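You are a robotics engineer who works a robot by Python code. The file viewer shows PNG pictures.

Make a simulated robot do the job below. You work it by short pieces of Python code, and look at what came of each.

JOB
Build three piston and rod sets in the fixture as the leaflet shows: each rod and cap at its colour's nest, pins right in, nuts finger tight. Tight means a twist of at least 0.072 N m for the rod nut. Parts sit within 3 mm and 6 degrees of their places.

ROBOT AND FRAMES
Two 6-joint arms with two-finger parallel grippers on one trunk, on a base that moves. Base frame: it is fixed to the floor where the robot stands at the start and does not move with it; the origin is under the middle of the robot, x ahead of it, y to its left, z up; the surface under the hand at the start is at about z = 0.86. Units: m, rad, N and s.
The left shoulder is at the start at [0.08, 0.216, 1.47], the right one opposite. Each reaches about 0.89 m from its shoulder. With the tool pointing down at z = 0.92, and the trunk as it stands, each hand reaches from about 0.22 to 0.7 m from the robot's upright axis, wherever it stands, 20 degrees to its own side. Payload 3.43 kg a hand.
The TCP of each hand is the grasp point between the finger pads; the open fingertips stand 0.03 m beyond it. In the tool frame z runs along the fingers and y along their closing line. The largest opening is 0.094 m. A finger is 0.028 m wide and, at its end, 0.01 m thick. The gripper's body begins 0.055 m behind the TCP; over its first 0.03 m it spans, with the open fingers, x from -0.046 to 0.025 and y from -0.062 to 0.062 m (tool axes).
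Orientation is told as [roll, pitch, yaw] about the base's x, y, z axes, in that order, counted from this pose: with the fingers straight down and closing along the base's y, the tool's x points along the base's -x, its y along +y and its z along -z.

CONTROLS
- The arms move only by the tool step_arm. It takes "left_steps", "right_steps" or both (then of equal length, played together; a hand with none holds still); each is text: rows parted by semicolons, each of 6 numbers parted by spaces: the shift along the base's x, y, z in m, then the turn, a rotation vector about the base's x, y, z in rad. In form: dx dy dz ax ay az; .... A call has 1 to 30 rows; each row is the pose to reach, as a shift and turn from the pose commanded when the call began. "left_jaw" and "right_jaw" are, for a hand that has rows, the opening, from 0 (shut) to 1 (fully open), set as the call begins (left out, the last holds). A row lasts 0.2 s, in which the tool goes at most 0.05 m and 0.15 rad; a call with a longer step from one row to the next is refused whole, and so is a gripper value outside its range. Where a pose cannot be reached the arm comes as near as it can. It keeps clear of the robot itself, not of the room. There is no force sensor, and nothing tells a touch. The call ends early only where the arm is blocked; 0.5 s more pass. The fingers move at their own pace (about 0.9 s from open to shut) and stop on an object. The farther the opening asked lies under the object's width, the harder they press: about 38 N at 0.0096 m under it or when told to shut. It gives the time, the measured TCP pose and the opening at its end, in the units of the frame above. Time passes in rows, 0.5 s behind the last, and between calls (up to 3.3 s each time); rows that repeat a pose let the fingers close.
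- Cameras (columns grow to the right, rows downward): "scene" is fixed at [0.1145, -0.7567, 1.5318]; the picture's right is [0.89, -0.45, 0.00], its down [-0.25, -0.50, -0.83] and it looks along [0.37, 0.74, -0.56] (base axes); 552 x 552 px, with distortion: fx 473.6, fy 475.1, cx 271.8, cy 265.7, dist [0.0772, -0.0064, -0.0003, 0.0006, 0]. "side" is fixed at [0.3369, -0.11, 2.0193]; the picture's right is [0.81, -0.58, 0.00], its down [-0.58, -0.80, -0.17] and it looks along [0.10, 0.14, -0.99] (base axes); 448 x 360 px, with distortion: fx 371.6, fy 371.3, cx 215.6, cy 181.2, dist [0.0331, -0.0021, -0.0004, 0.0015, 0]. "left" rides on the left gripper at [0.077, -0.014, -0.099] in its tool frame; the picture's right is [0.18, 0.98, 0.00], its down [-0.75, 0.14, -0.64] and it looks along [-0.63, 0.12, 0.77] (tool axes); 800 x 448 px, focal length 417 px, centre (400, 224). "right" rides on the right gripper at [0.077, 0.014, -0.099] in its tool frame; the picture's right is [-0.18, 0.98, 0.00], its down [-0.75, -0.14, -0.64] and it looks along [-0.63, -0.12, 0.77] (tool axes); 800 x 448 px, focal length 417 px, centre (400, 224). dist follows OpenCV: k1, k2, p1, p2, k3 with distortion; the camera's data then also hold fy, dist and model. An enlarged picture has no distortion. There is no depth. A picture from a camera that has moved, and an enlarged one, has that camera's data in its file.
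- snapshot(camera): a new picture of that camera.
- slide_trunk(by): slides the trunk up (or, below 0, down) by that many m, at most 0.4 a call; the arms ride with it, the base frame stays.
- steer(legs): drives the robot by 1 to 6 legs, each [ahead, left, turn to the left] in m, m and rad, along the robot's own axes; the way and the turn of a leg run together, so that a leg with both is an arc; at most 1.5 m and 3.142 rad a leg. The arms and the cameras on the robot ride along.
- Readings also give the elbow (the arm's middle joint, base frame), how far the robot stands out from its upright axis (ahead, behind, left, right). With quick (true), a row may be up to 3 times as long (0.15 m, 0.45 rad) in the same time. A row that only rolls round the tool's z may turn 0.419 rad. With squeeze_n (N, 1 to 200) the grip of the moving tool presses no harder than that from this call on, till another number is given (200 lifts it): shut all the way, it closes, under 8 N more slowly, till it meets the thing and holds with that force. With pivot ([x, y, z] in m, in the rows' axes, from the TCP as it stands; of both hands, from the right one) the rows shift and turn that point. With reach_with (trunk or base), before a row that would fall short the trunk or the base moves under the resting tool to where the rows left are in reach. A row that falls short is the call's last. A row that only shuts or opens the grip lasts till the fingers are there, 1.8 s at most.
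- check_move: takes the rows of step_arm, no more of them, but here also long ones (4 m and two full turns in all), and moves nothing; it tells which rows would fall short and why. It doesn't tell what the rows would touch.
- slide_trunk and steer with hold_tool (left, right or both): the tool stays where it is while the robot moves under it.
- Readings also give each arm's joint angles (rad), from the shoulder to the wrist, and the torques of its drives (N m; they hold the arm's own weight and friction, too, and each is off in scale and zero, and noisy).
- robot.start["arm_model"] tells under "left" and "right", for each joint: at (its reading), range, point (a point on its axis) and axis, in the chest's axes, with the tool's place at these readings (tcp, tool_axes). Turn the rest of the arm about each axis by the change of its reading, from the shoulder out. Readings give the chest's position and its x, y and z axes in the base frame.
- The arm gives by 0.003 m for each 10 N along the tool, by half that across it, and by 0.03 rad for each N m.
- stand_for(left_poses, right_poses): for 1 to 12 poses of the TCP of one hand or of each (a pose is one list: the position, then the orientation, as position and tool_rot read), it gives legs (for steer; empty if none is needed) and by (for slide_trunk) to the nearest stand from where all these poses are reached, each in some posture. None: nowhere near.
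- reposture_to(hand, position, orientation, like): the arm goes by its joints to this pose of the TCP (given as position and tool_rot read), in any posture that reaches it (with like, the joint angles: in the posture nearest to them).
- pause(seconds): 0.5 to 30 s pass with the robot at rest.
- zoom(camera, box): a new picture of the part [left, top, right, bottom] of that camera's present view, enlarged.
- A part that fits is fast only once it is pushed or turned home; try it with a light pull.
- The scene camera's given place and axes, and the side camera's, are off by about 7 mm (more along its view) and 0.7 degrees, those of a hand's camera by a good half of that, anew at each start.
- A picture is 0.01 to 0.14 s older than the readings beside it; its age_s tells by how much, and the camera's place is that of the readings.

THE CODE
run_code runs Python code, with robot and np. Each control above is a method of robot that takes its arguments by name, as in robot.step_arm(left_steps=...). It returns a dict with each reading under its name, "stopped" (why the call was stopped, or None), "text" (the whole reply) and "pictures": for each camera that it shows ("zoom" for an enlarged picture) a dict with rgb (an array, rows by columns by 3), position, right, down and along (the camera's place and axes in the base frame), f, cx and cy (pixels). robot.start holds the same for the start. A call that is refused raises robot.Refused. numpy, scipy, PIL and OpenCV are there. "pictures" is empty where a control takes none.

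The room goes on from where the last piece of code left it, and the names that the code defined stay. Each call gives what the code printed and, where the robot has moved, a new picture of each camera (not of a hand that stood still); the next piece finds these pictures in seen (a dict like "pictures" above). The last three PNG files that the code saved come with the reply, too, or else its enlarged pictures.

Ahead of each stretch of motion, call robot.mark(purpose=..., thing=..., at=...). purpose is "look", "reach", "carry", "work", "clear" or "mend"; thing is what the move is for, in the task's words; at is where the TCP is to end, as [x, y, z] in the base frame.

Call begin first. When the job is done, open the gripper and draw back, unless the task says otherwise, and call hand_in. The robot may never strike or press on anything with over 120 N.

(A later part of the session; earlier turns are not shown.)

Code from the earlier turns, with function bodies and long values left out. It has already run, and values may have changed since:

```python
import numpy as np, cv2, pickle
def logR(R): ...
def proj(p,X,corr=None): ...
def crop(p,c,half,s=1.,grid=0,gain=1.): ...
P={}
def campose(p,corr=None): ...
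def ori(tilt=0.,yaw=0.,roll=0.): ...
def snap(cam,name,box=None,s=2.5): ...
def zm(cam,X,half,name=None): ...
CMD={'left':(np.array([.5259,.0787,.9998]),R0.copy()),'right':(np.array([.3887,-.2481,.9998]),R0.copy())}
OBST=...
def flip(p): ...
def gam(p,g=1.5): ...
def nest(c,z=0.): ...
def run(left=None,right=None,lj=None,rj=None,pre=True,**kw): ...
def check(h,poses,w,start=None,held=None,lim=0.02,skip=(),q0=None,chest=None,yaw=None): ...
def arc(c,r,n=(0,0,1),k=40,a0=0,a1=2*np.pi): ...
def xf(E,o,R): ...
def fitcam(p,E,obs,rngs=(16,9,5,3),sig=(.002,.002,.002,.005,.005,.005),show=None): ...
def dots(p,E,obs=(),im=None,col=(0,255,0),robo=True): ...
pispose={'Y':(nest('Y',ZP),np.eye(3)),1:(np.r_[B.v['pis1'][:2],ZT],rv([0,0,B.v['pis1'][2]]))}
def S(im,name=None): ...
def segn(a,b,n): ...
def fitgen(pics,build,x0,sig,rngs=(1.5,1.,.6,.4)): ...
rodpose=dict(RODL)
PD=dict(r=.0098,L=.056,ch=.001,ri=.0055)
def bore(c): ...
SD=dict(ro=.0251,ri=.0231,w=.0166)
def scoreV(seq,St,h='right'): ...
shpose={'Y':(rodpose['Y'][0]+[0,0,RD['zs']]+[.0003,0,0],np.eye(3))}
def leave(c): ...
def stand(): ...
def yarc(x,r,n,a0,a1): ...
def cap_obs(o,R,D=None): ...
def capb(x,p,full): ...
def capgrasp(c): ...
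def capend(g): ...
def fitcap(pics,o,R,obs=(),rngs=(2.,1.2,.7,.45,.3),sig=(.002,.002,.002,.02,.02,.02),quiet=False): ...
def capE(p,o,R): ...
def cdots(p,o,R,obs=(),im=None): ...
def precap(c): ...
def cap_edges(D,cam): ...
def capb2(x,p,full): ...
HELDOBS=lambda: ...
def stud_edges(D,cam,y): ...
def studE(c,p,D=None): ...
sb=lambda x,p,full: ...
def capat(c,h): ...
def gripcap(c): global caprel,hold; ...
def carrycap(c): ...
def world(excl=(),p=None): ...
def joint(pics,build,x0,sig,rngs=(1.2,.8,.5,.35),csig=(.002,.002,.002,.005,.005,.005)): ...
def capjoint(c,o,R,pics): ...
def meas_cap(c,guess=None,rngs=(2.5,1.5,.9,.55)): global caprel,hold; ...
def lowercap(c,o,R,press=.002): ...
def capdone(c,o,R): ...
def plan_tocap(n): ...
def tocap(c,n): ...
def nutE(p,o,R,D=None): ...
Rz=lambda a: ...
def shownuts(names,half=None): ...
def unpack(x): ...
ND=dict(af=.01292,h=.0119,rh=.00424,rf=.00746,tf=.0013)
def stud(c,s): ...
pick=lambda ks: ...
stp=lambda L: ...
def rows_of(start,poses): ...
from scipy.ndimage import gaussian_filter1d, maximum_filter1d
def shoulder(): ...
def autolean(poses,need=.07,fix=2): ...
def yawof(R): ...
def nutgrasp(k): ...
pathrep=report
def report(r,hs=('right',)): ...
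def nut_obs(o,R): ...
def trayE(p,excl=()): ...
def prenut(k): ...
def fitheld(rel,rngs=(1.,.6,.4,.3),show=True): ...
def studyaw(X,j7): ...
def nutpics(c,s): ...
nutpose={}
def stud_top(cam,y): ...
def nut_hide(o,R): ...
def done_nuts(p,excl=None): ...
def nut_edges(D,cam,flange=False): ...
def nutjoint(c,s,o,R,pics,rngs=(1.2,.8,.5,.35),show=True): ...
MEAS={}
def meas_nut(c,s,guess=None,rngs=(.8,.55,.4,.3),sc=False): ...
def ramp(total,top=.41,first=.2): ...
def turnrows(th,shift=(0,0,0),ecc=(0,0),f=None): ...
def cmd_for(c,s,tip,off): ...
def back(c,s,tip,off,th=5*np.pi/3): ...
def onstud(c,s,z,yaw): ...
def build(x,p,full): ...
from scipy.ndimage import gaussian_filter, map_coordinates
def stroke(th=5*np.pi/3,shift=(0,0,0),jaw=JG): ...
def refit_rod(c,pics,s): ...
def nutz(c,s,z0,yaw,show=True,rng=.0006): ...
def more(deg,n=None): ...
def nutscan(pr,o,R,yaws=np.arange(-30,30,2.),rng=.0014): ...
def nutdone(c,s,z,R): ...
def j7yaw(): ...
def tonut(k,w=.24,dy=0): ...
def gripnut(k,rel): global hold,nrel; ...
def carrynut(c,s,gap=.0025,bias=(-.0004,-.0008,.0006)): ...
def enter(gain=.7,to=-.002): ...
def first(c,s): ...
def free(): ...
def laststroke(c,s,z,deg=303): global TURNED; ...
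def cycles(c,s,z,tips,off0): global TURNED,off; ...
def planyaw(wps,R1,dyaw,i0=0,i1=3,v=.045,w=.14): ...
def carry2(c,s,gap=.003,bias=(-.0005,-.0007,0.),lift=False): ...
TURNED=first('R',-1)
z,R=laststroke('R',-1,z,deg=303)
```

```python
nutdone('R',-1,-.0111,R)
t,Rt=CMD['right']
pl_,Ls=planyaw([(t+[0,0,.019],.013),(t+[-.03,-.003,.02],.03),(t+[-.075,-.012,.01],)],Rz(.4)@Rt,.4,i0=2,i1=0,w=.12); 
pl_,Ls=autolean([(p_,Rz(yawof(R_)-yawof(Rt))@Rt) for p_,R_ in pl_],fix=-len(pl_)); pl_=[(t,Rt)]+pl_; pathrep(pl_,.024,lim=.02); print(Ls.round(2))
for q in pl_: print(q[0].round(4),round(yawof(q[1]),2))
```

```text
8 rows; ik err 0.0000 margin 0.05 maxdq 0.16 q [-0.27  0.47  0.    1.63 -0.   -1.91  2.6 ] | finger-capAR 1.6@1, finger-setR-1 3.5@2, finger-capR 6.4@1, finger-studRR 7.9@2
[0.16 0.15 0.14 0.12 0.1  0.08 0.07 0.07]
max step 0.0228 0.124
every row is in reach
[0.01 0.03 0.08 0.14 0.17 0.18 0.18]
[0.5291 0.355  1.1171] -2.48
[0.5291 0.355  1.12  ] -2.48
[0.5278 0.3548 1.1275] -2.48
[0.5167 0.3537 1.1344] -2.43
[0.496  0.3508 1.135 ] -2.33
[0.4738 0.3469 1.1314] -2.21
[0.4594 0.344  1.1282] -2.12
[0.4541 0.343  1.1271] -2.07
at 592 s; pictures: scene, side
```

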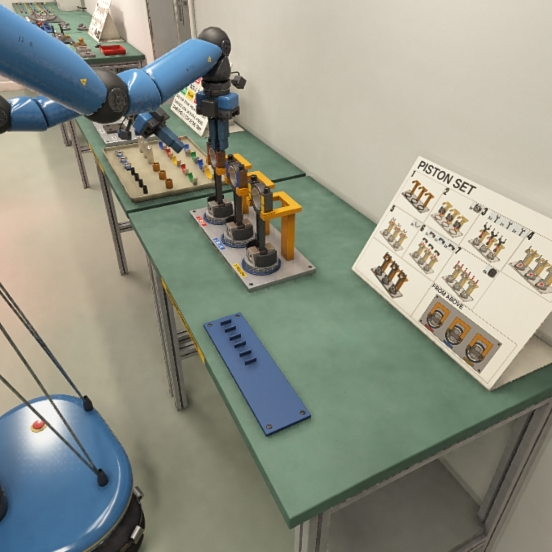

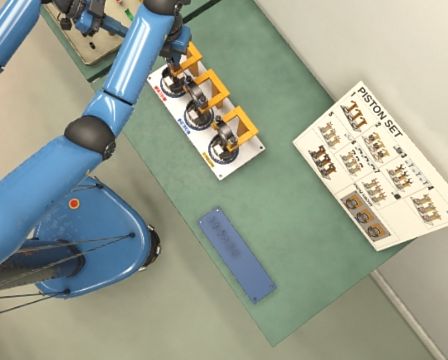

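```python
robot.mark(purpose='clear',thing='rod nut',at=pl_[-1][0].tolist())
run(right=pl_,rj=.255)
pl=snap('left','Lv',[90,130,370,330],6); WE,WO=world(p=pl); dn=done_nuts(pl); fitcam(pl,WE,WO+dn[1],rngs=(20,12,8,5,3,2))
q=flip(gam(pl,1.5)); S(q['rgb'])
ims=[]
for k in [('R',1),('R',-1),('B',1),('B',-1),('Y',1),('Y',-1)]:
    o,R=nutpose[k]; kk=abs(pl['f'])*1e-3/np.linalg.norm(o-campose(pl)[0]); hf=int(12*kk); o=stud(*k)+[0,0,-.0111]
    E=nut_edges(ND,R.T@(campose(pl)[0]-o)); WO2=world()[1]; E=np.vstack([E]+[segn([ND['af']/np.sqrt(3)*np.cos(a),ND['af']/np.sqrt(3)*np.sin(a),.003],[ND['af']/np.sqrt(3)*np.cos(a),ND['af']/np.sqrt(3)*np.sin(a),.011],4) for a in np.arange(6)*np.pi/3 if (R@[np.cos(a),np.sin(a),0])@(campose(pl)[0]-o)>0])
    ims.append(dots(crop(q,proj(q,o+[0,0,.004]),(hf,hf),220/hf),xf(E,o,R),WO2)[:436,:436])
S(np.vstack([np.hstack(ims[:3]),np.hstack(ims[3:])]))
```

```text
right t 594.8 cmd [0.4541 0.343  1.1271] err mm [ 1.1 -0.1  0.5] mrad [-5.8  9.6 -0.7] w 0.0243 q [-0.27  0.48  0.    1.61 -0.   -1.92  2.6 ] tq [ 0.76 15.89  0.    5.06  0.09  0.27  0.09]
fitcam n 1418 med 0.67 true-read [-0.2  0.3  0.   0.7  0.2 -0.3] true-cmd [ 0.1  0.  -0.4 -0.4  1.3 -0.4] sd [0.2 0.2 0.1 0.2 0.8 0.3]
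at 595 s; pictures: scene, right, side, v187.png, v188.png
```

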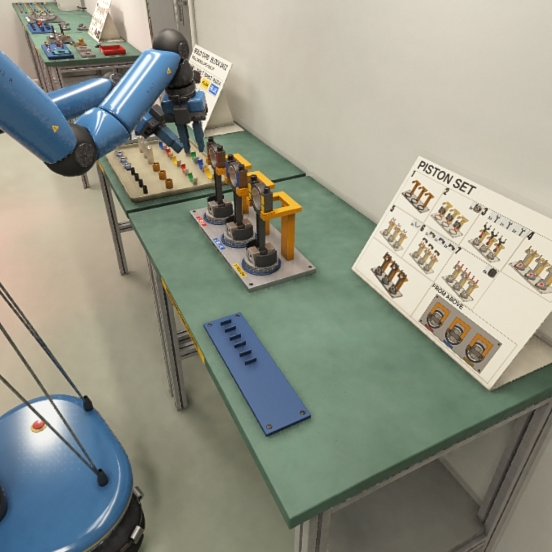

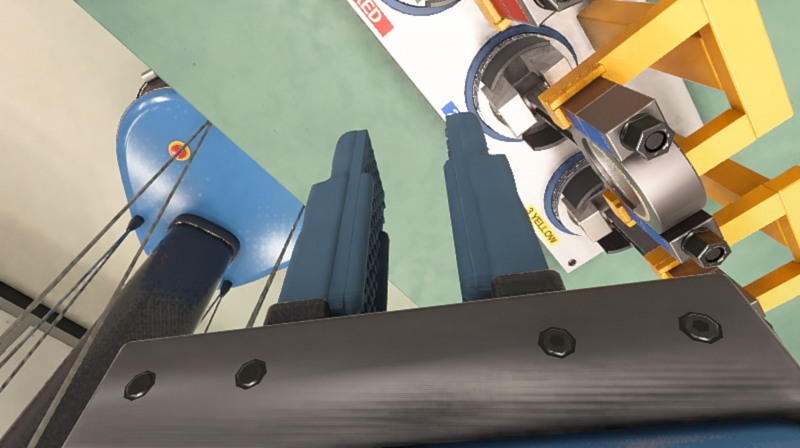

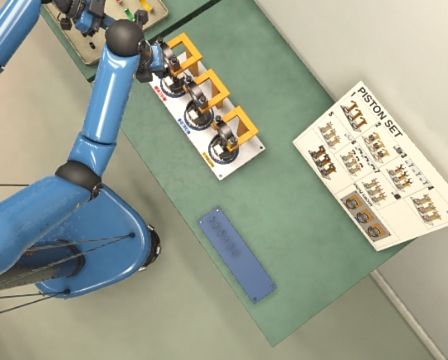

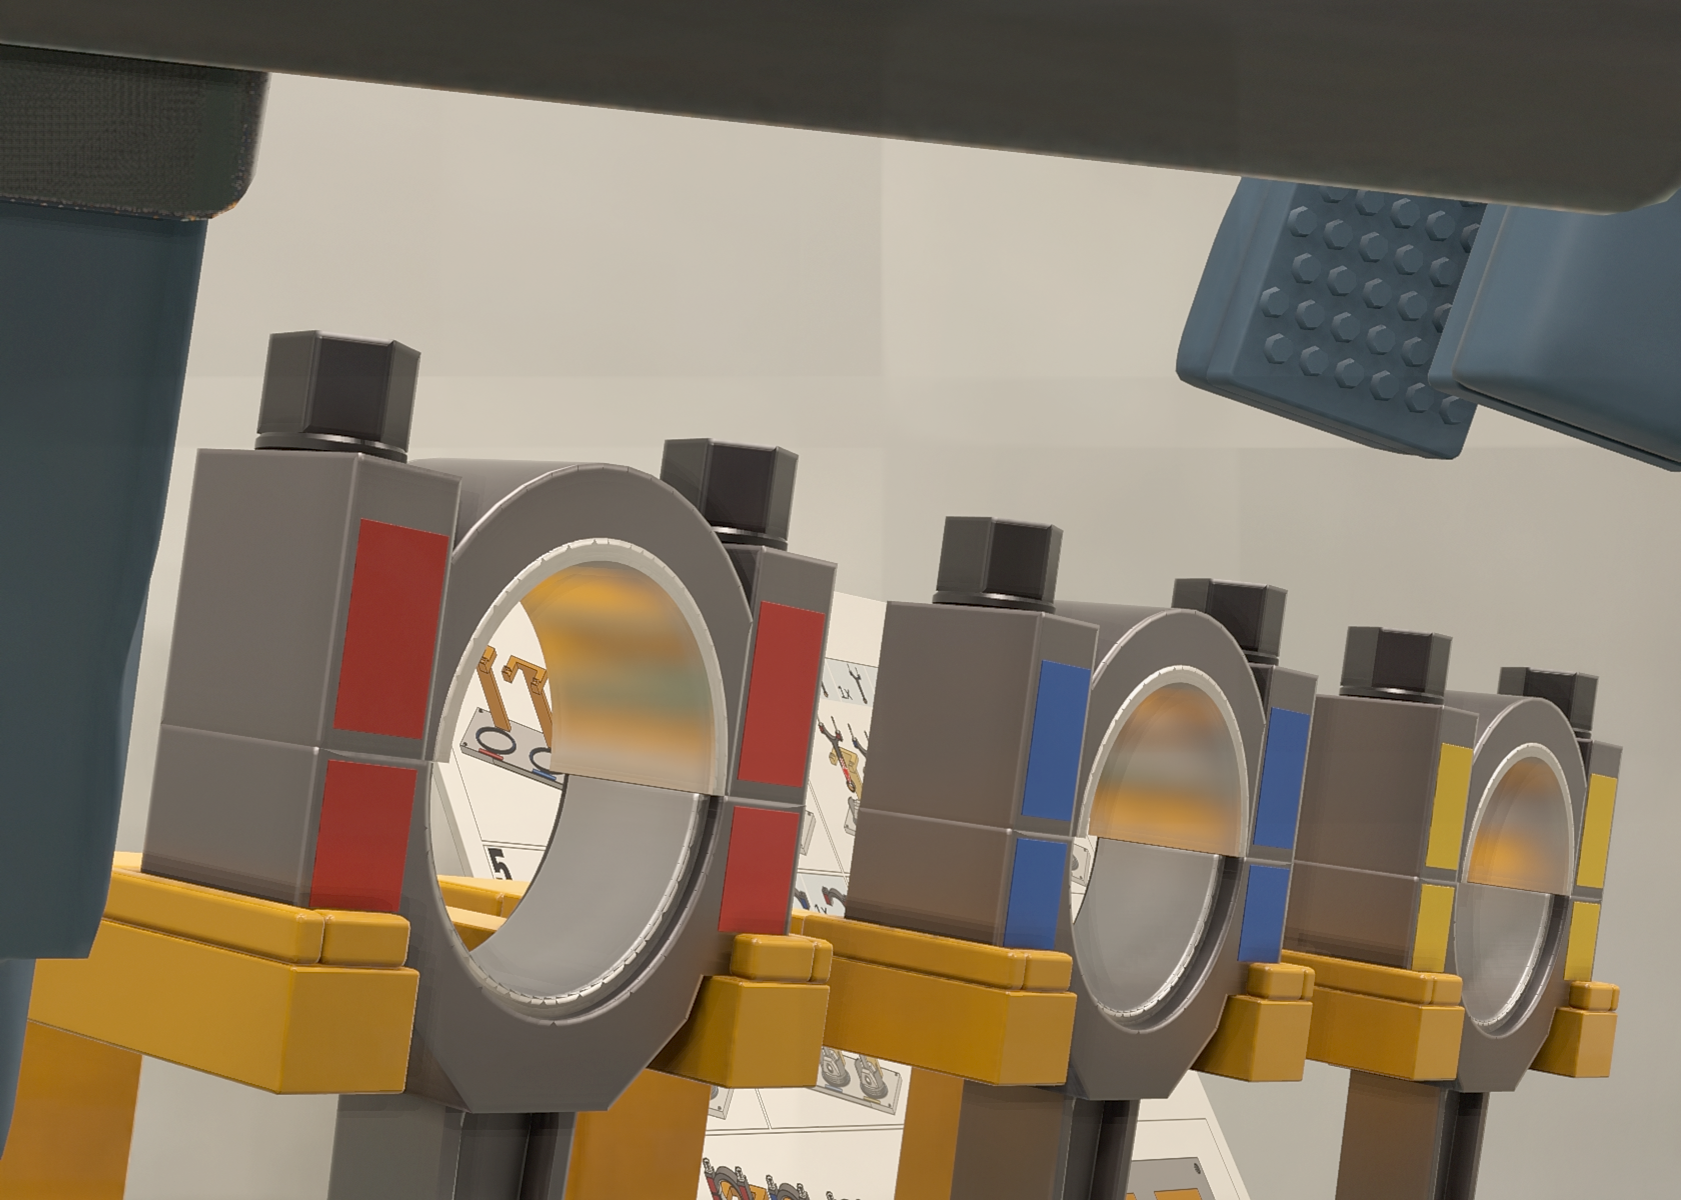

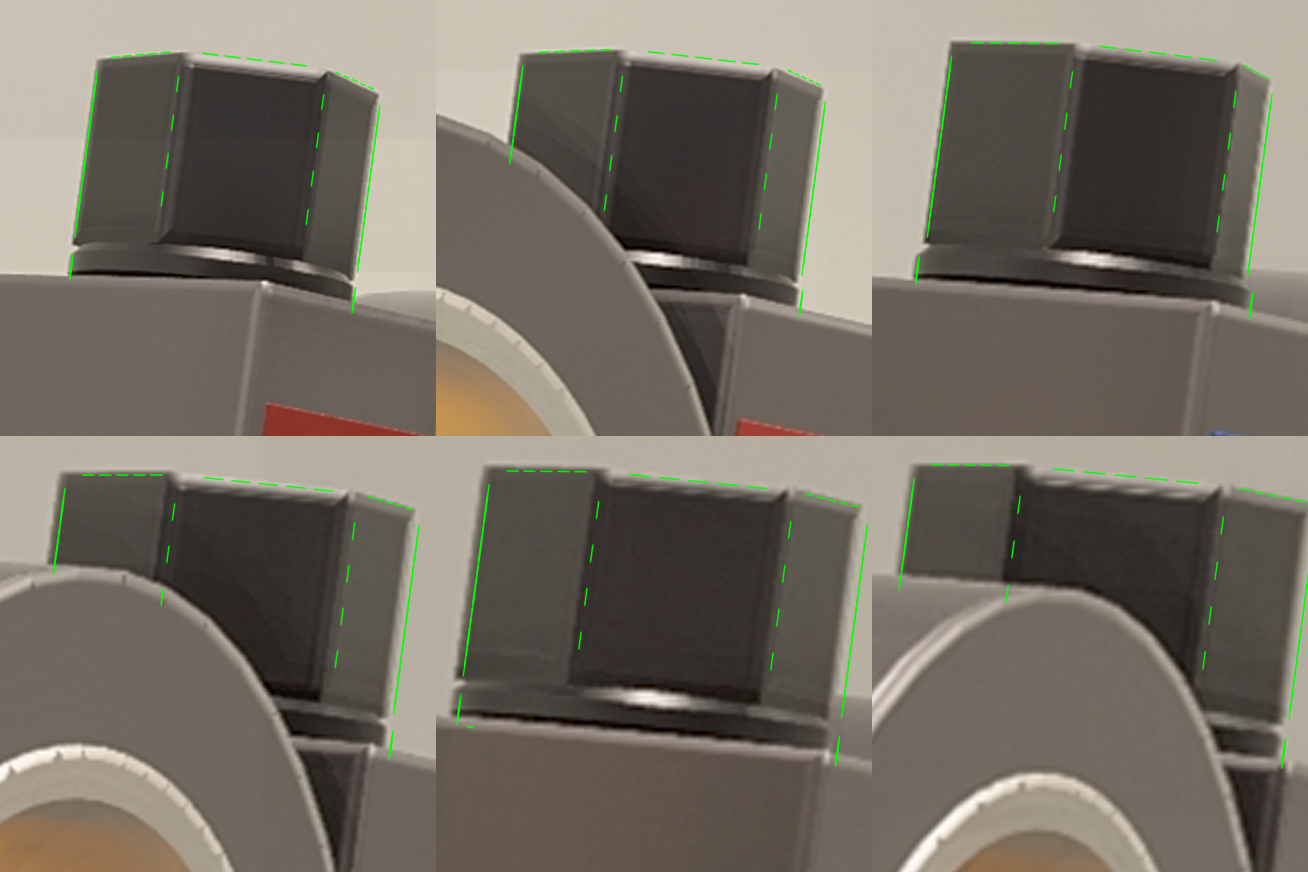

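```python
t,Rt=CMD['right']; R1=ori(38); end=np.array([.36,.25,1.03])
pr_,Ls=planyaw([([.40,.30,1.09],),(end,)],R1,2.07,i0=0,i1=0,w=.142); pathrep(pr_,.094,lim=.05); print(Ls.round(2),len(pr_))
tl,Rl=CMD['left']; n=len(pr_); u=np.clip((np.arange(n)+1)/9,0,1); u=u*u*(3-2*u)
plf=[(tl+np.array([-.07,.03,.06])*a,Rl) for a in u]
check('left',plf,.094,lim=.05,skip=[k for k in OBST if k.startswith('left')]); print(scoreV([plf[-1]],stand(),'left')[0])
print(robot.check_move(left_steps=rows_of(CMD['left'],plf),right_steps=rows_of(CMD['right'],pr_))['text'])
print({c:(1000*(shpose[c][0]-rodpose[c][0])).round(1) for c in shpose},SD,PD)
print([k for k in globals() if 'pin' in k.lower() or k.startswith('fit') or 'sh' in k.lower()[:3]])
```

```text
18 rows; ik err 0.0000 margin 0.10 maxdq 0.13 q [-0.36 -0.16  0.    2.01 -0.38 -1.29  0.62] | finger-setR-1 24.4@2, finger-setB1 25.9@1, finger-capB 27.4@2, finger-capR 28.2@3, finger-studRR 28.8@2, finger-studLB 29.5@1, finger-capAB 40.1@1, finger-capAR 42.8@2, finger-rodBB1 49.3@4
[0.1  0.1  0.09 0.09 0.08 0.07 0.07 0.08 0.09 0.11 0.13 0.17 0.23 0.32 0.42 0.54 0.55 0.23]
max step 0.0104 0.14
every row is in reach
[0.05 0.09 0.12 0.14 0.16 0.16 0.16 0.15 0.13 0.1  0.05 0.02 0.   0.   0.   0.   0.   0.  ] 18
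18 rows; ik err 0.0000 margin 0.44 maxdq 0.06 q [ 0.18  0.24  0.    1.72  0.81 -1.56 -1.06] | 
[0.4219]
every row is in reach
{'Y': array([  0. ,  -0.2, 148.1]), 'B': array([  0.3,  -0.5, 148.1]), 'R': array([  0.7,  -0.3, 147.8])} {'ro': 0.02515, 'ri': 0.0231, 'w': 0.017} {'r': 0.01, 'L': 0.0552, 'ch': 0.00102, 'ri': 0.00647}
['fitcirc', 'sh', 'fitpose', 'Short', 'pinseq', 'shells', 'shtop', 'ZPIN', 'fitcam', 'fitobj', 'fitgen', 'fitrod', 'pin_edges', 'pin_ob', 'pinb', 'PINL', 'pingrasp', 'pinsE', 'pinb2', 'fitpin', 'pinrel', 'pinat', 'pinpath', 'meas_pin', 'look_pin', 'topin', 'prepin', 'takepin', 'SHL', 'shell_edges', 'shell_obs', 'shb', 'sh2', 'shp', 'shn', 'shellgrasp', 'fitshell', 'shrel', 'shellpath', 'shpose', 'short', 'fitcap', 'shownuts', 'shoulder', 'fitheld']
at 595 s; pictures: scene, side
```

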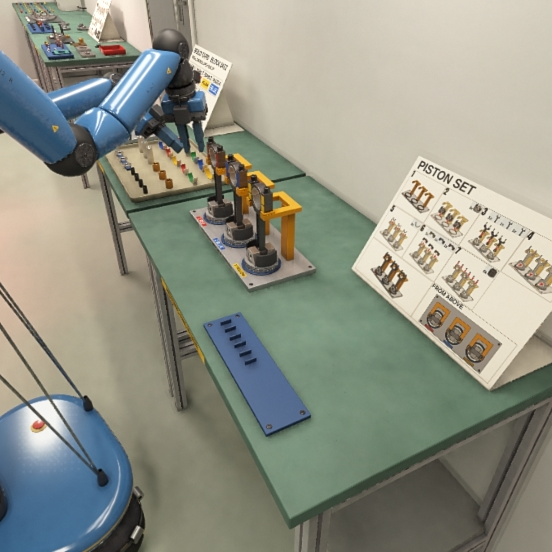

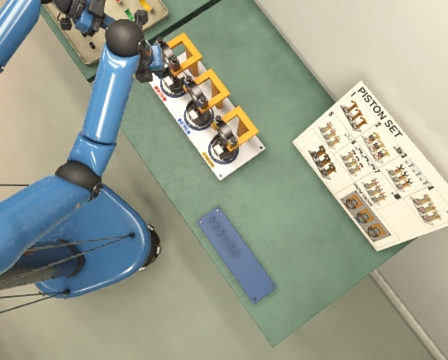

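```python
robot.mark(purpose='clear',thing='piston and rod sets',at=end.tolist())
run(left=plf,right=pr_,lj=1.,rj=1.)
pr=snap('right','Fin',[100,0,720,300],5); WE,WO=world(p=pr); dn=done_nuts(pr); fitcam(pr,WE,WO+dn[1],rngs=(40,24,16,10,6,4))
S(flip(gam(pr,1.3))['rgb'])
```

```text
left t 598.8 cmd [0.389  0.5685 1.1155] err mm [-1.2 -0.7 -0.5] mrad [-1.3  1.5 -0.8] w 0.0938 q [ 0.18  0.24  0.    1.72  0.8  -1.56 -1.06] tq [-0.77 12.58  2.98  7.98  0.58  0.65 -0.05]
right t 598.8 cmd [0.36 0.25 1.03] err mm [0.8 0.9 1.1] mrad [-3.1 -9.8  3.5] w 0.0937 q [-0.37 -0.17  0.    2.   -0.39 -1.28  0.62] tq [ 0.28  5.98 -0.06  6.26 -0.48  0.73  0.1 ]
fitcam n 1427 med 0.55 true-read [-0.3  0.4 -1.  -2.1  2.8 -2.9] true-cmd [-0.7  1.6 -0.4 -5.1 -6.   0.7] sd [0.1 0.2 0.2 0.4 1.3 0.7]
picture scaled by 0.6451612903225806
at 599 s; pictures: scene, right, left, side, v189.png
```

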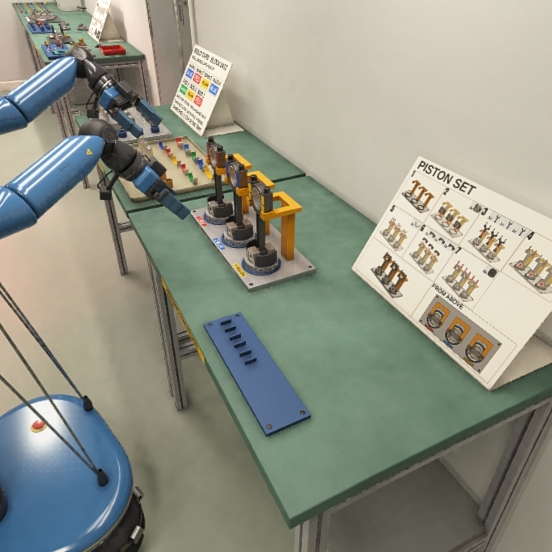

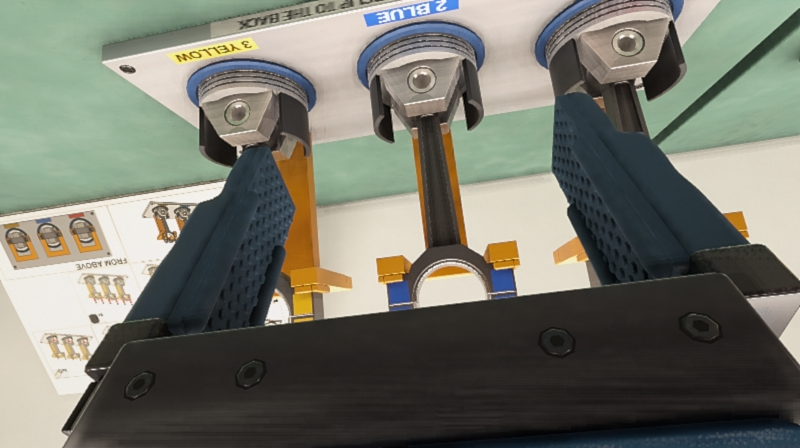

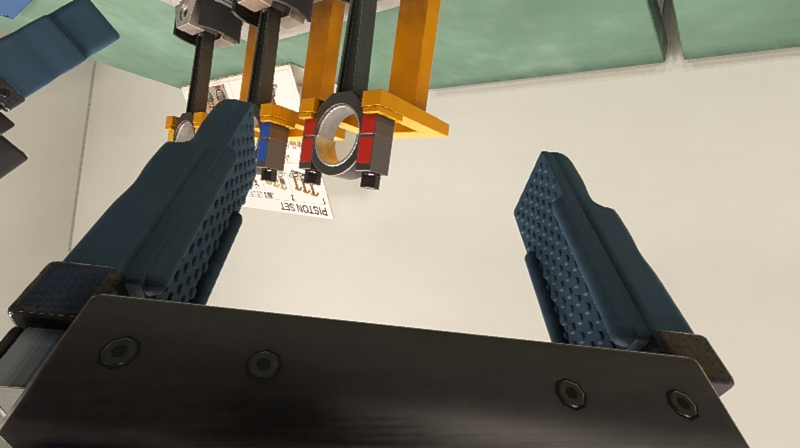

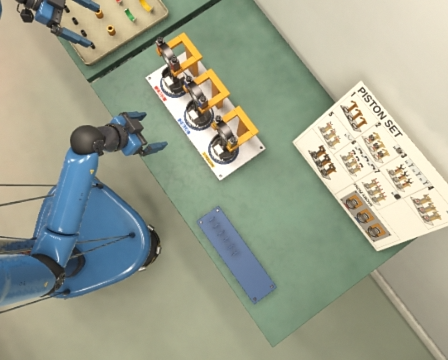

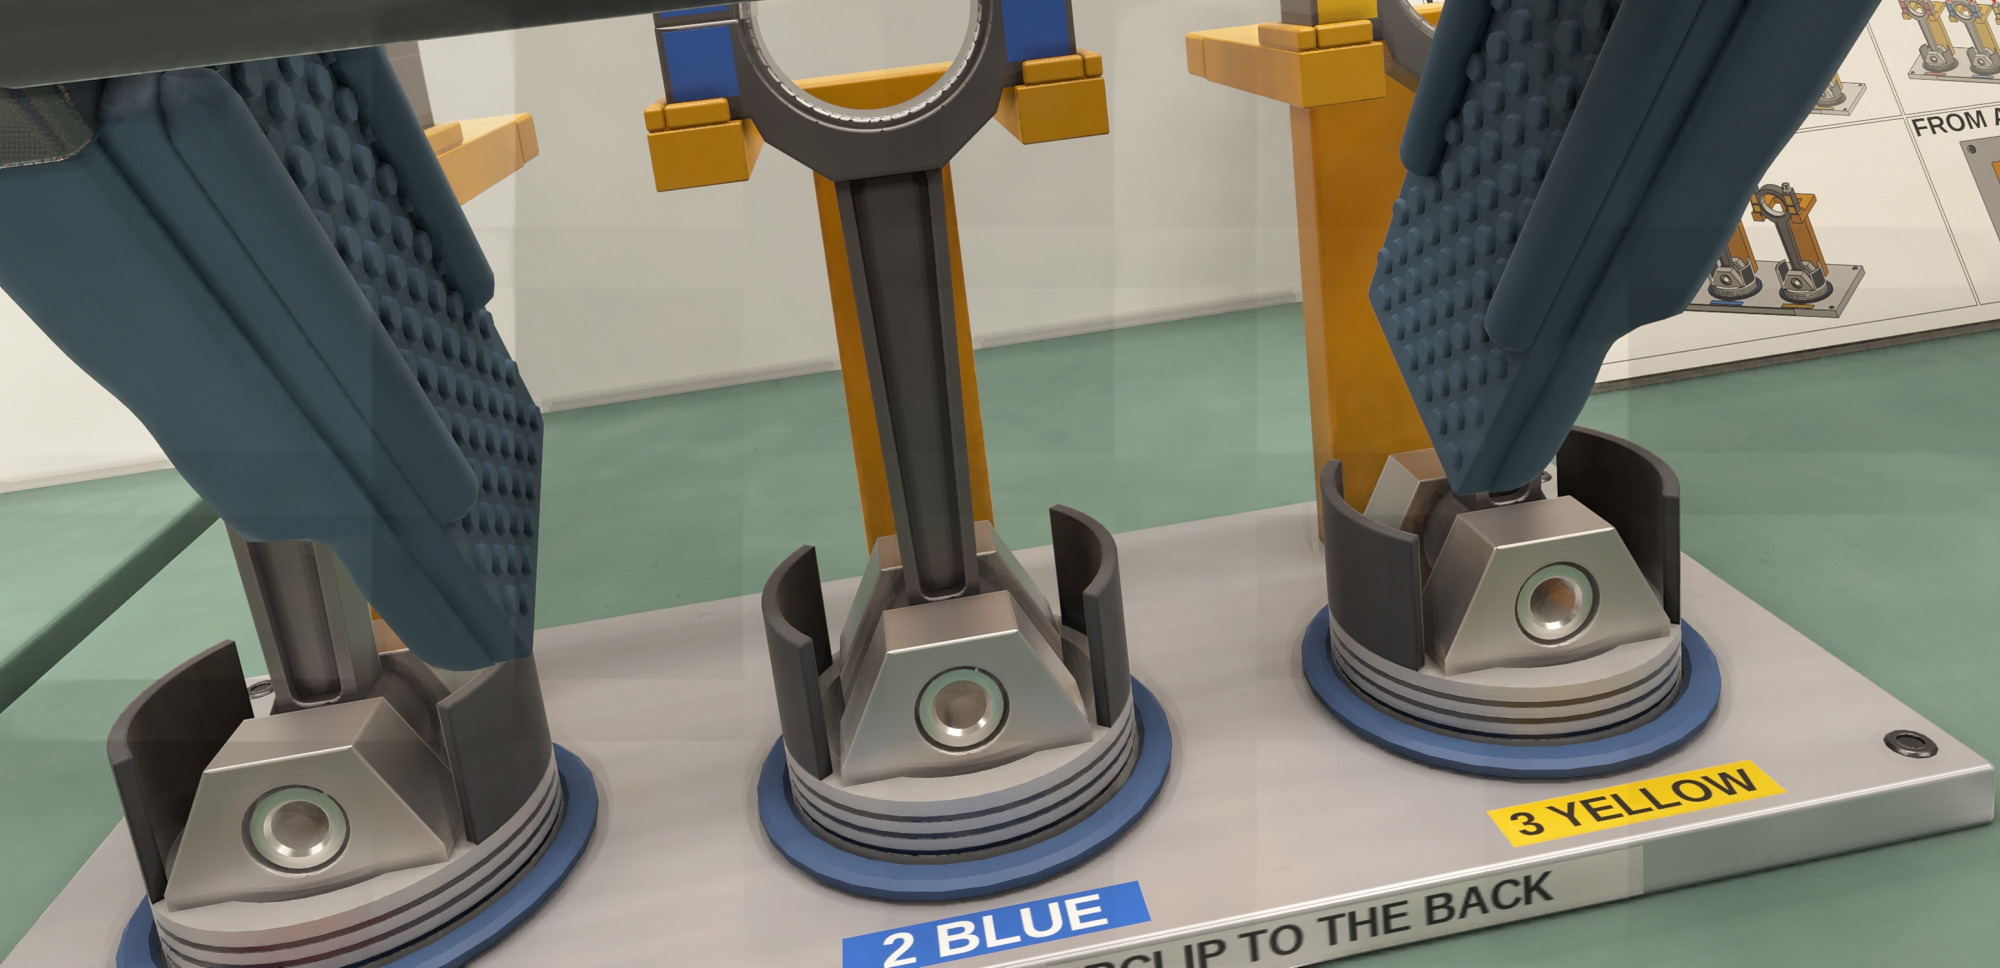

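```python
ims=[]; PINP={}
for c in 'RBY':
    b,Rb=bore(c); p2=zm('right',b,.02); p2['err']=pr['err'].copy(); sc=zm('scene',b,.03); PINP[c]=(p2,sc)
    row=[]
    for p in(p2,sc):
        q=gam(p,1.2); q=flip(q) if p['cam']=='right' else q; k=abs(p['f'])*1e-3/np.linalg.norm(b-campose(p)[0]); hf=int(16*k)
        row.append(crop(q,proj(q,b),(hf,hf),300/hf)['rgb'][:596,:596])
    ims.append(np.vstack(row))
S(np.hstack(ims))
```

```text
at 599 s; pictures: v190.png
```

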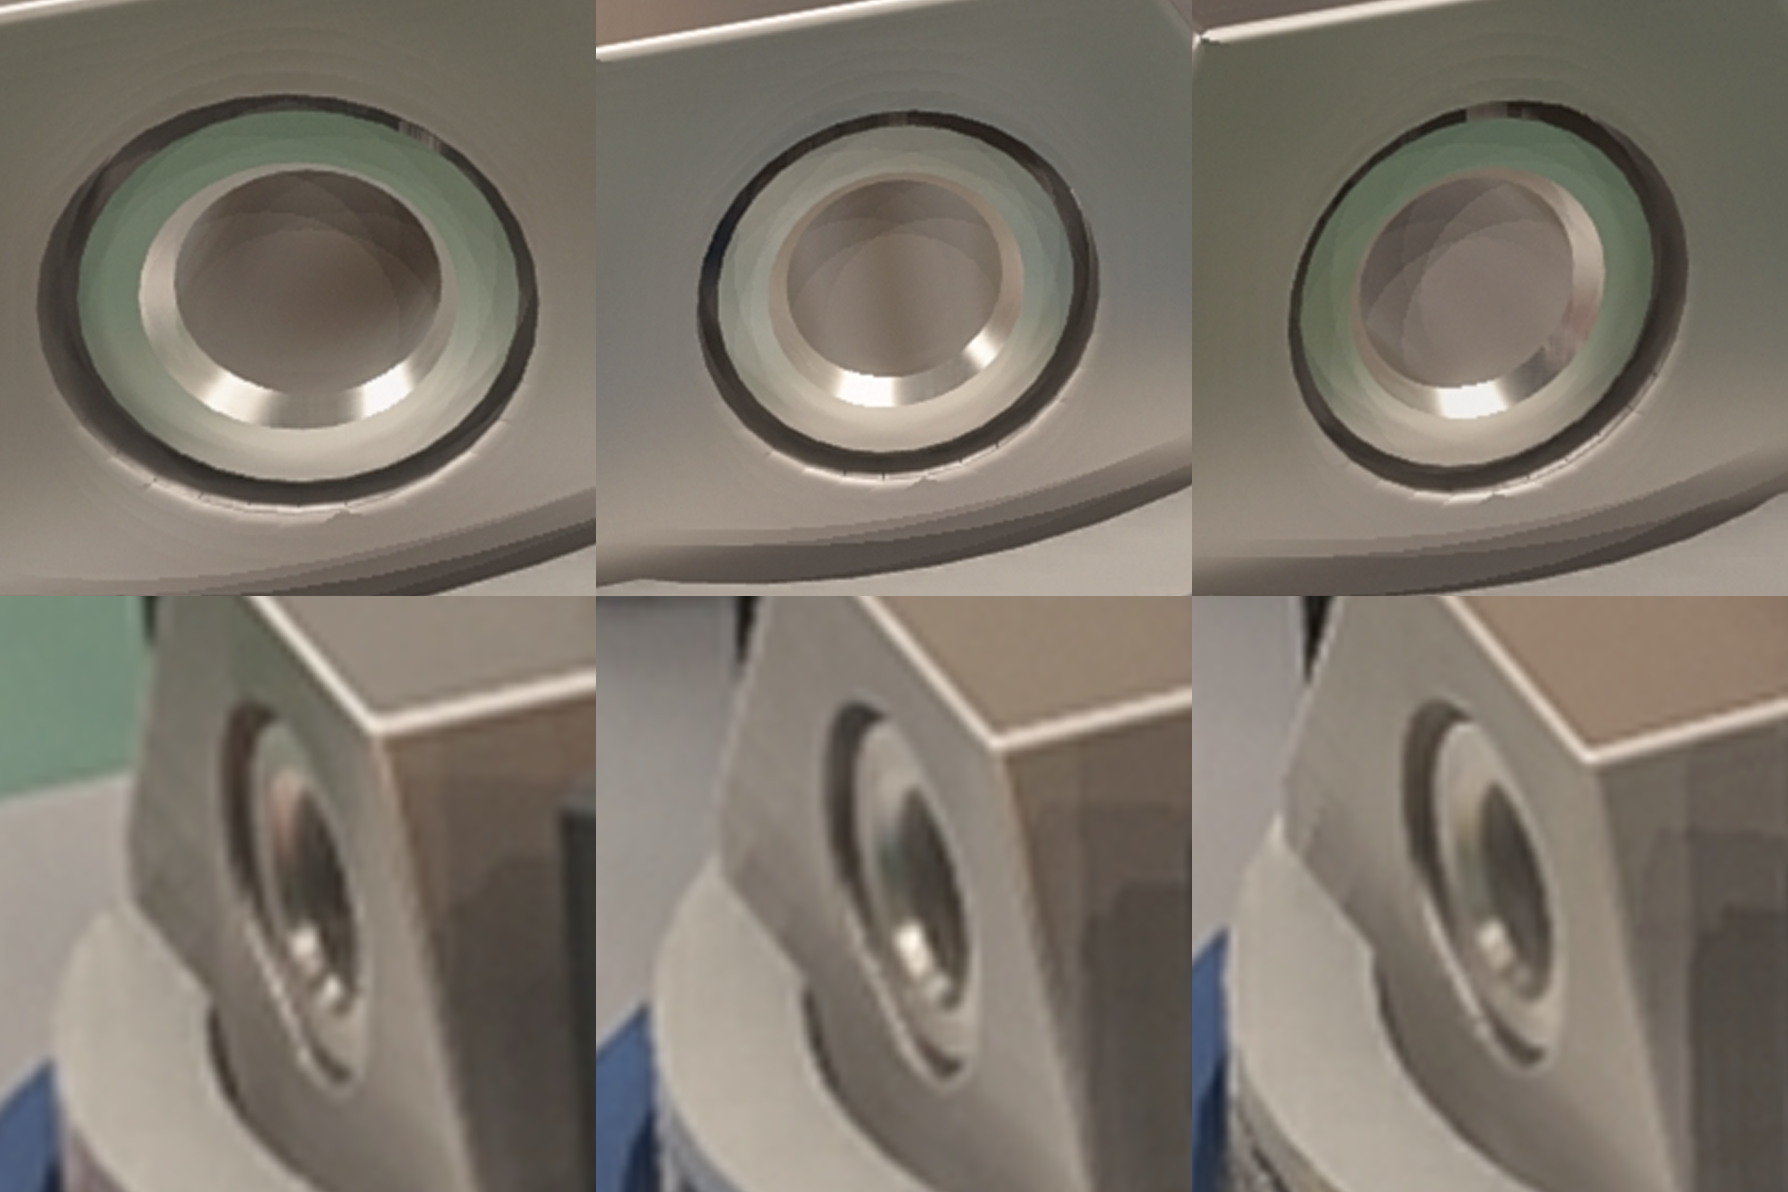

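```python
from scipy.optimize import least_squares
def polar_edge(p,cen,R_,r0,r1,pol,n=48,a0=0,a1=2*np.pi):
    "radius of the strongest edge of the given sense, along rays in the plane through cen"
    g=gaussian_filter(p['rgb'].astype(np.float32).mean(2),.7); rs=np.arange(r0,r1,.00003); out=[]
    for a in np.linspace(a0,a1,n,endpoint=False):
        W=cen+np.outer(rs,R_@[0,np.cos(a),np.sin(a)]); v=map_coordinates(g,(proj(p,W)-.5)[:,::-1].T,order=1); d=pol*np.gradient(gaussian_filter1d(v,2)); i=d.argmax()
        if d[i]>.5 and 1<i<len(rs)-2: out.append(proj(p,W[i:i+1])[0])
    return np.array(out)
def plane_yz(p,uv,b,Rb,x):
    cam=campose(p)[0]; f=lambda yz:proj(p,b+(Rb@np.c_[np.full(len(yz),x),yz].T).T); yz=np.zeros((len(uv),2))
    for _ in range(4):
        e=uv-f(yz); J=np.stack([(f(yz+d)-f(yz))/1e-4 for d in([1e-4,0],[0,1e-4])],2); yz=yz+np.linalg.solve(J,e[...,None])[...,0]
    return yz
def circ(yz,r0,fixr=False):
    s=least_squares(lambda x:(np.hypot(*(yz-x[:2]).T)-(r0 if fixr else x[2]))*1e4,[0,0,r0],loss='cauchy',x_scale=1e-3); return s.x
ims=[]
for c in 'RBY':
    b,Rb=bore(c); p2,sc=PINP[c]; res=[]; row=[]
    for p,d0 in((p2,.0014),(sc,.0016)):
        v=Rb.T@(b-campose(p)[0]); sl=v[1:]/v[0]
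        rim=polar_edge(p,b,Rb,.0092,.0118,1) if p is p2 else polar_edge(p,b,Rb,.0085,.0135,1,24,.1,2.6) if False else None
        res.append((p,sl,rim))
    p,sl,rim=res[0]; cb=circ(plane_yz(p,rim,b,Rb,0),.0104); b2=b+Rb@[0,cb[0],cb[1]]
    face=polar_edge(p,b2+Rb@[.0012,0,-.0003],Rb,.0080,.0099,-1); cf=circ(plane_yz(p,face,b2,Rb,0),.009)
    print(c,'bore r %.2f'%(1000*cb[2]),'face r %.2f'%(1000*cf[2]),'face shift y,z',(1000*cf[:2]).round(2),'ray slope',sl.round(2))
    q=flip(gam(p,1.2)); k=abs(p['f'])*1e-3/np.linalg.norm(b-campose(p)[0]); hf=int(16*k)
    ims.append(dots(crop(q,proj(q,b),(hf,hf),300/hf),np.vstack([xf(arc([0,0,0],cb[2],(1,0,0),30),b2,Rb),xf(arc([0,cf[0],cf[1]],cf[2],(1,0,0),30),b2,Rb)]))[:596,:596])
S(np.hstack(ims))
# scene view: model of rim and pin face at 1.8 mm and at 1.0 mm
ims=[]
for dep in(.0018,.001):
    row=[]
    for c in 'RBY':
        b,Rb=bore(c); sc=PINP[c][1]; q=gam(sc,1.2); k=abs(sc['f'])*1e-3/np.linalg.norm(b-campose(sc)[0]); hf=int(16*k)
        E=xf(arc([0,0,0],.0105,(1,0,0),30),b,Rb); bd=lambda x,p,full:(E+np.r_[x[0],0,x[1],0,0,0],[]); x,_=fitgen([sc],bd,[0,0],[.0005,.0005],rngs=(.8,.5,.4)); b3=b+[x[0],0,x[1]]
        im=dots(crop(q,proj(q,b),(hf,hf),300/hf),np.vstack([xf(arc([0,0,0],.0105,(1,0,0),24),b3,Rb),xf(arc([dep,0,-.0004],.009,(1,0,0),24),b3,Rb)]))[:596,:596]; row.append(im)
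    ims.append(np.hstack(row))
S(np.vstack(ims))
print({c:((1000*(pispose[c][0]-nest(c,pispose[c][0][2]))).round(1),np.degrees(logR(pispose[c][1])).round(1)) for c in 'RBY'})
```

```text
R bore r 10.11 face r 8.94 face shift y,z [-0.49  0.29] ray slope [ 0.49 -0.6 ]
Traceback (most recent call last):
  File "code259", line 27, in <module>
    ims.append(dots(crop(q,proj(q,b),(hf,hf),300/hf),np.vstack([xf(arc([0,0,0],cb[2],(1,0,0),30),b2,Rb),xf(arc([0,cf[0],cf[1]],cf[2],(1,0,0),30),b2,Rb)]))[:596,:596])
                                                                   ~~~^^^^^^^^^^^^^^^^^^^^^^^^^^
TypeError: circ() takes from 2 to 3 positional arguments but 6 were given
at 599 s; pictures: none, as the robot has not moved
```

```python
cfit=circ
def arc(c,r,n=(0,0,1),k=40,a0=0,a1=2*np.pi):
    n=np.array(n,float); n/=np.linalg.norm(n); u=np.cross(n,[0,0,1.]) if abs(n[2])<.9 else np.array([1.,0,0]); u/=np.linalg.norm(u); v=np.cross(n,u); t=a0+(a1-a0)*(np.arange(k)+.5)/k
    return np.c_[np.array(c,float)+r*(np.outer(np.cos(t),u)+np.outer(np.sin(t),v)),np.outer(-np.sin(t),u)+np.outer(np.cos(t),v)]
ims=[]
for c in 'RBY':
    b,Rb=bore(c); p,sc=PINP[c]; v=Rb.T@(b-campose(p)[0]); sl=v[1:]/v[0]
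    rim=polar_edge(p,b,Rb,.0092,.0118,1); cb=cfit(plane_yz(p,rim,b,Rb,0),.0104); b2=b+Rb@[0,cb[0],cb[1]]
    face=polar_edge(p,b2+Rb@[.0012,0,-.0003],Rb,.0080,.0099,-1); cf=cfit(plane_yz(p,face,b2,Rb,0),.009)
    print(c,'bore r %.2f'%(1000*cb[2]),'face r %.2f'%(1000*cf[2]),'face shift y,z',(1000*cf[:2]).round(2),'ray slope',sl.round(2))
    q=flip(gam(p,1.2)); k=abs(p['f'])*1e-3/np.linalg.norm(b-campose(p)[0]); hf=int(16*k)
    ims.append(dots(crop(q,proj(q,b),(hf,hf),300/hf),np.vstack([xf(arc([0,0,0],cb[2],(1,0,0),30),b2,Rb),xf(arc([0,cf[0],cf[1]],cf[2],(1,0,0),30),b2,Rb)]))[:596,:596])
S(np.hstack(ims))
ims=[]
for dep in(.0018,.001):
    row=[]
    for c in 'RBY':
        b,Rb=bore(c); sc=PINP[c][1]; q=gam(sc,1.2); k=abs(sc['f'])*1e-3/np.linalg.norm(b-campose(sc)[0]); hf=int(16*k)
        E=xf(arc([0,0,0],.0103,(1,0,0),30),b,Rb); bd=lambda x,p,full:(E+np.r_[x[0],0,x[1],0,0,0],[]); x,_=fitgen([sc],bd,[0,0],[.0005,.0005],rngs=(.8,.5,.4)); b3=b+[x[0],0,x[1]]
        im=dots(crop(q,proj(q,b),(hf,hf),300/hf),np.vstack([xf(arc([0,0,0],.0103,(1,0,0),24),b3,Rb),xf(arc([dep,0,-.0003],.009,(1,0,0),24),b3,Rb)]))[:596,:596]; row.append(im)
    ims.append(np.hstack(row))
S(np.vstack(ims))
print({c:((1000*(pispose[c][0]-nest(c,pispose[c][0][2]))).round(1),np.degrees(logR(pispose[c][1])).round(1)) for c in 'RBY'})
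```

```text
R bore r 10.11 face r 8.94 face shift y,z [-0.49  0.29] ray slope [ 0.49 -0.6 ]
B bore r 10.10 face r 8.96 face shift y,z [0.08 0.35] ray slope [-0.03 -0.6 ]
Y bore r 10.15 face r 9.01 face shift y,z [0.54 0.38] ray slope [-0.55 -0.6 ]
{'R': (array([ 0.7, -0.5,  0. ]), array([0., 0., 0.])), 'B': (array([0.6, 0.3, 0. ]), array([0., 0., 0.])), 'Y': (array([ 0.7, -0.2,  0. ]), array([0., 0., 0.]))}
at 599 s; pictures: v191.png, v192.png
```

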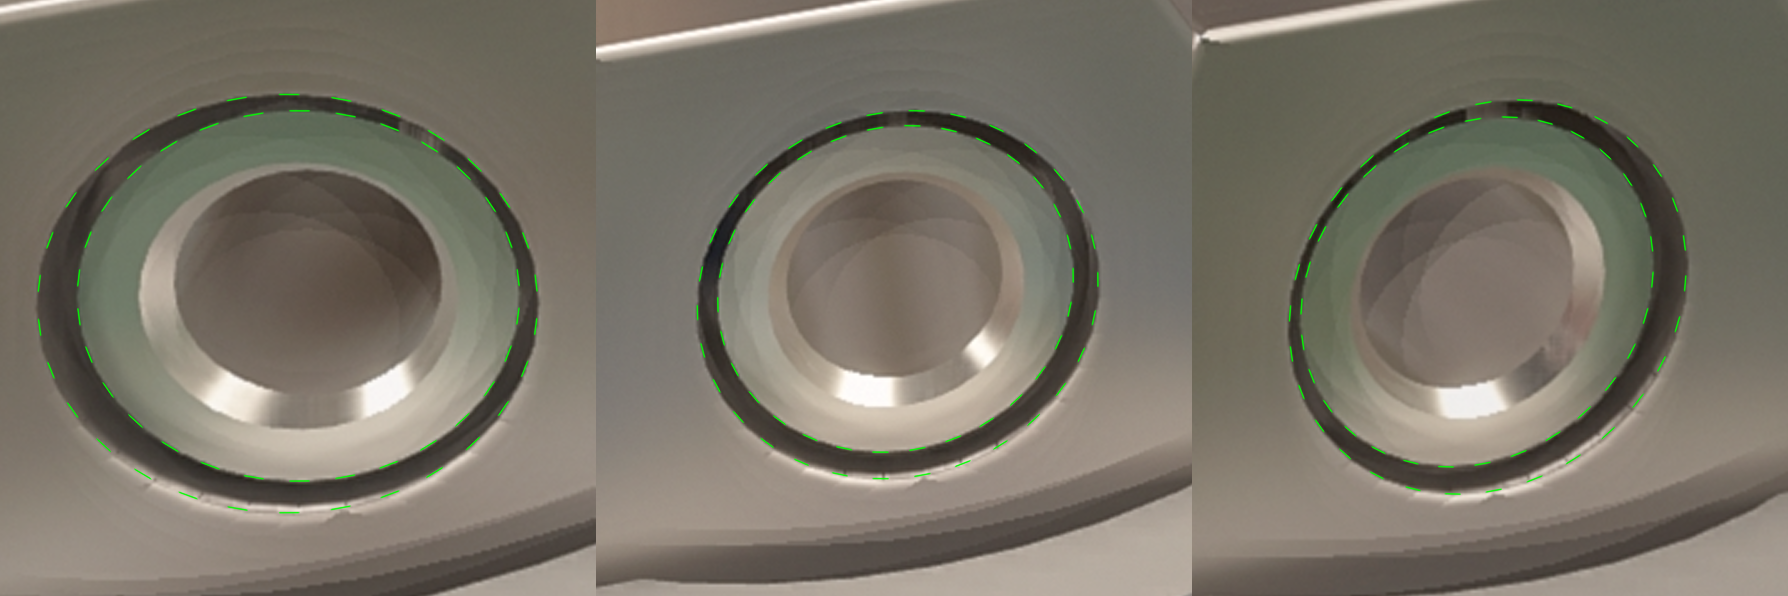

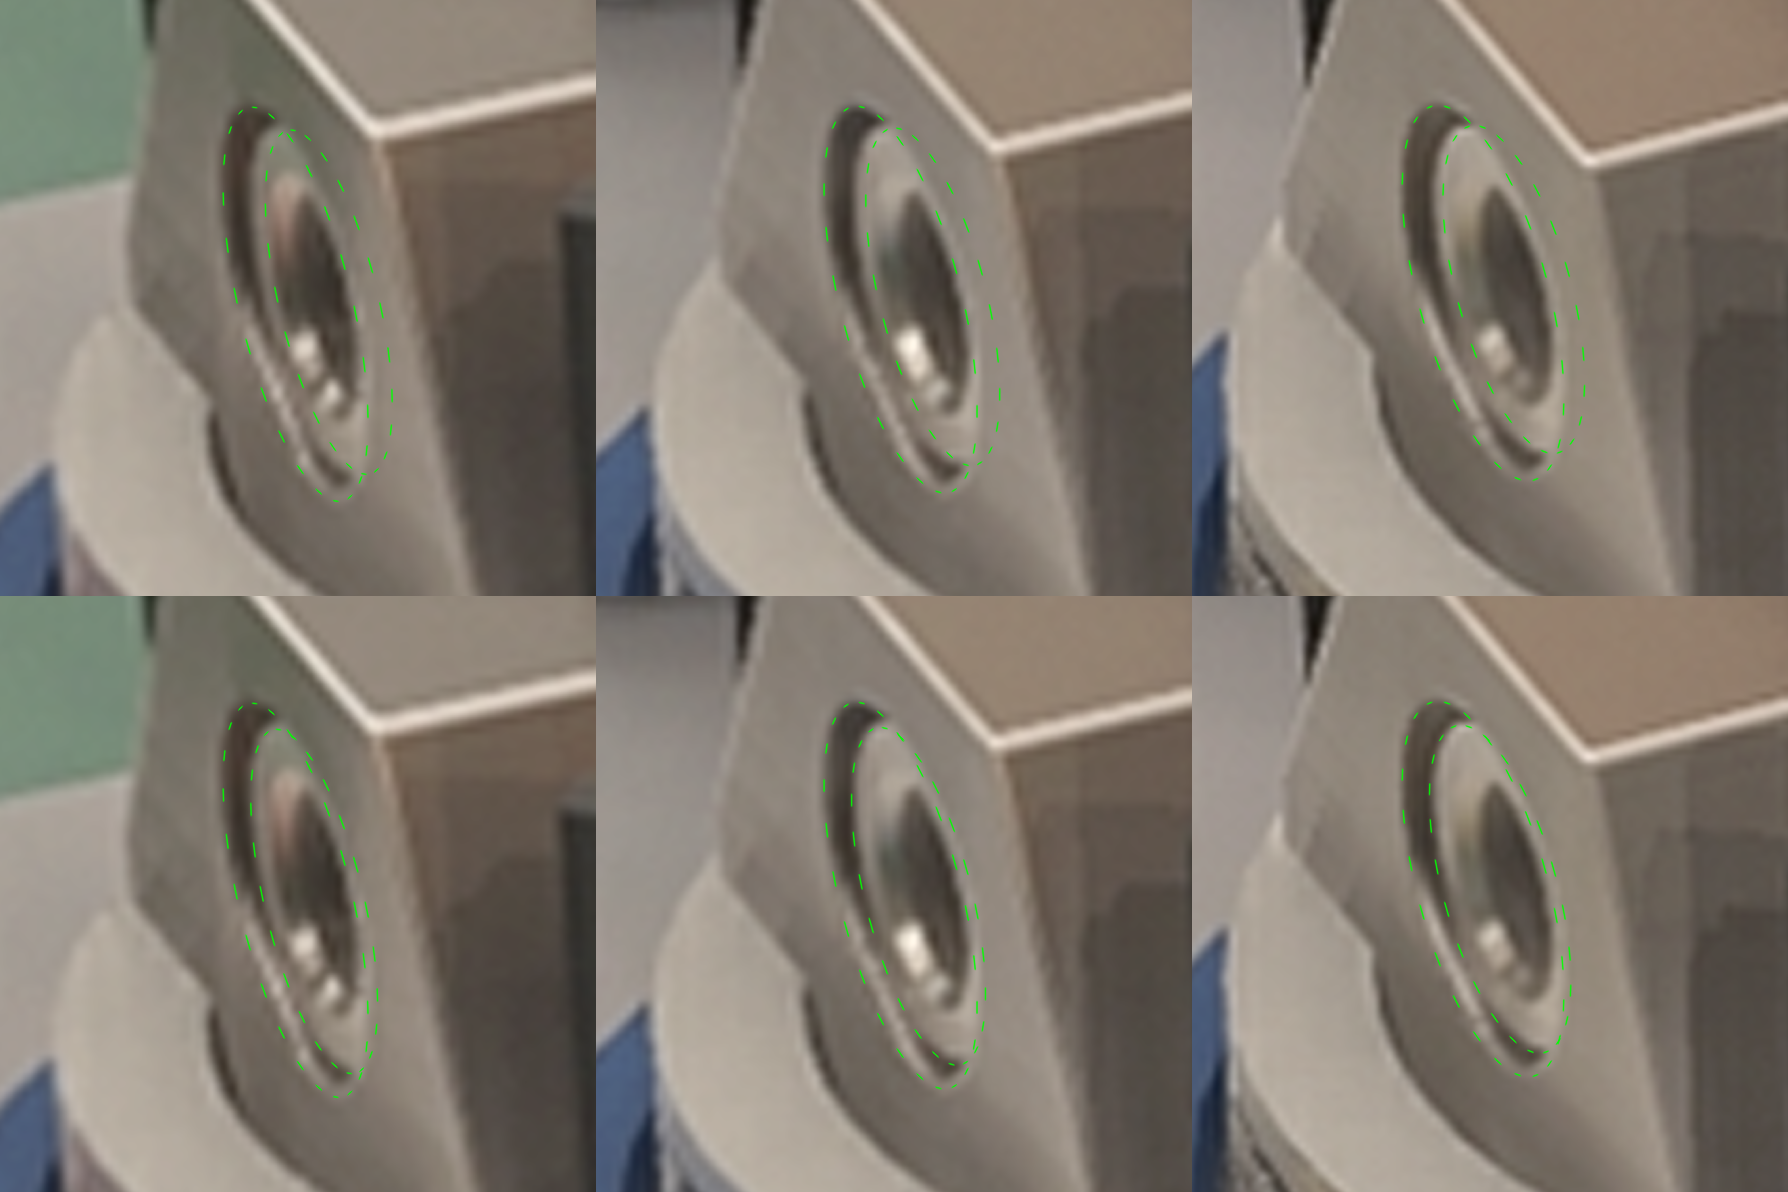

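```python
import os,glob
for nm in ['Rv2','Lv2','ShSc','ShScF','ShSd','Leaf5','Base','Base2','Rs','CapSc','CapSd','RodsSc','PinSc']:
    p=P[nm]; h,w=p['rgb'].shape[:2]; uv=proj(p,np.array([bore(c)[0] for c in 'RBY'])); k=abs(p['f'])*1e-3/np.linalg.norm(bore('B')[0]-campose(p)[0])
    print(nm,p['cam'],(h,w),'px/mm %.1f'%k,[bool(0<u<w and 0<v<h) for u,v in uv])
print(os.getcwd(),len(glob.glob('v*.png')))
from PIL import Image
im=np.array(Image.open('v123.png').convert('RGB')); print(im.shape)
S(cv2.resize(im[660:810,1320:1490],None,fx=5,fy=5,interpolation=cv2.INTER_CUBIC))
```

```text
Rv2 right (720, 841) px/mm 14.5 [False, False, False]
Lv2 left (480, 841) px/mm 6.0 [False, False, False]
ShSc scene (547, 547) px/mm 2.3 [False, False, False]
ShScF scene (542, 542) px/mm 2.3 [False, False, False]
ShSd side (536, 587) px/mm 1.9 [False, False, False]
Leaf5 scene (548, 548) px/mm 2.3 [False, False, False]
Base side (756, 1037) px/mm 1.3 [False, False, False]
Base2 scene (798, 974) px/mm 1.1 [False, False, False]
Rs right (1280, 1280) px/mm 2.8 [False, False, False]
CapSc scene (788, 683) px/mm 2.3 [False, False, False]
CapSd side (611, 523) px/mm 1.9 [False, False, False]
RodsSc scene (658, 629) px/mm 2.3 [True, True, False]
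PinSc scene (551, 551) px/mm 2.3 [False, False, False]
/workdir/runs/start0 191
(825, 2000, 3)
at 599 s; pictures: v193.png
```

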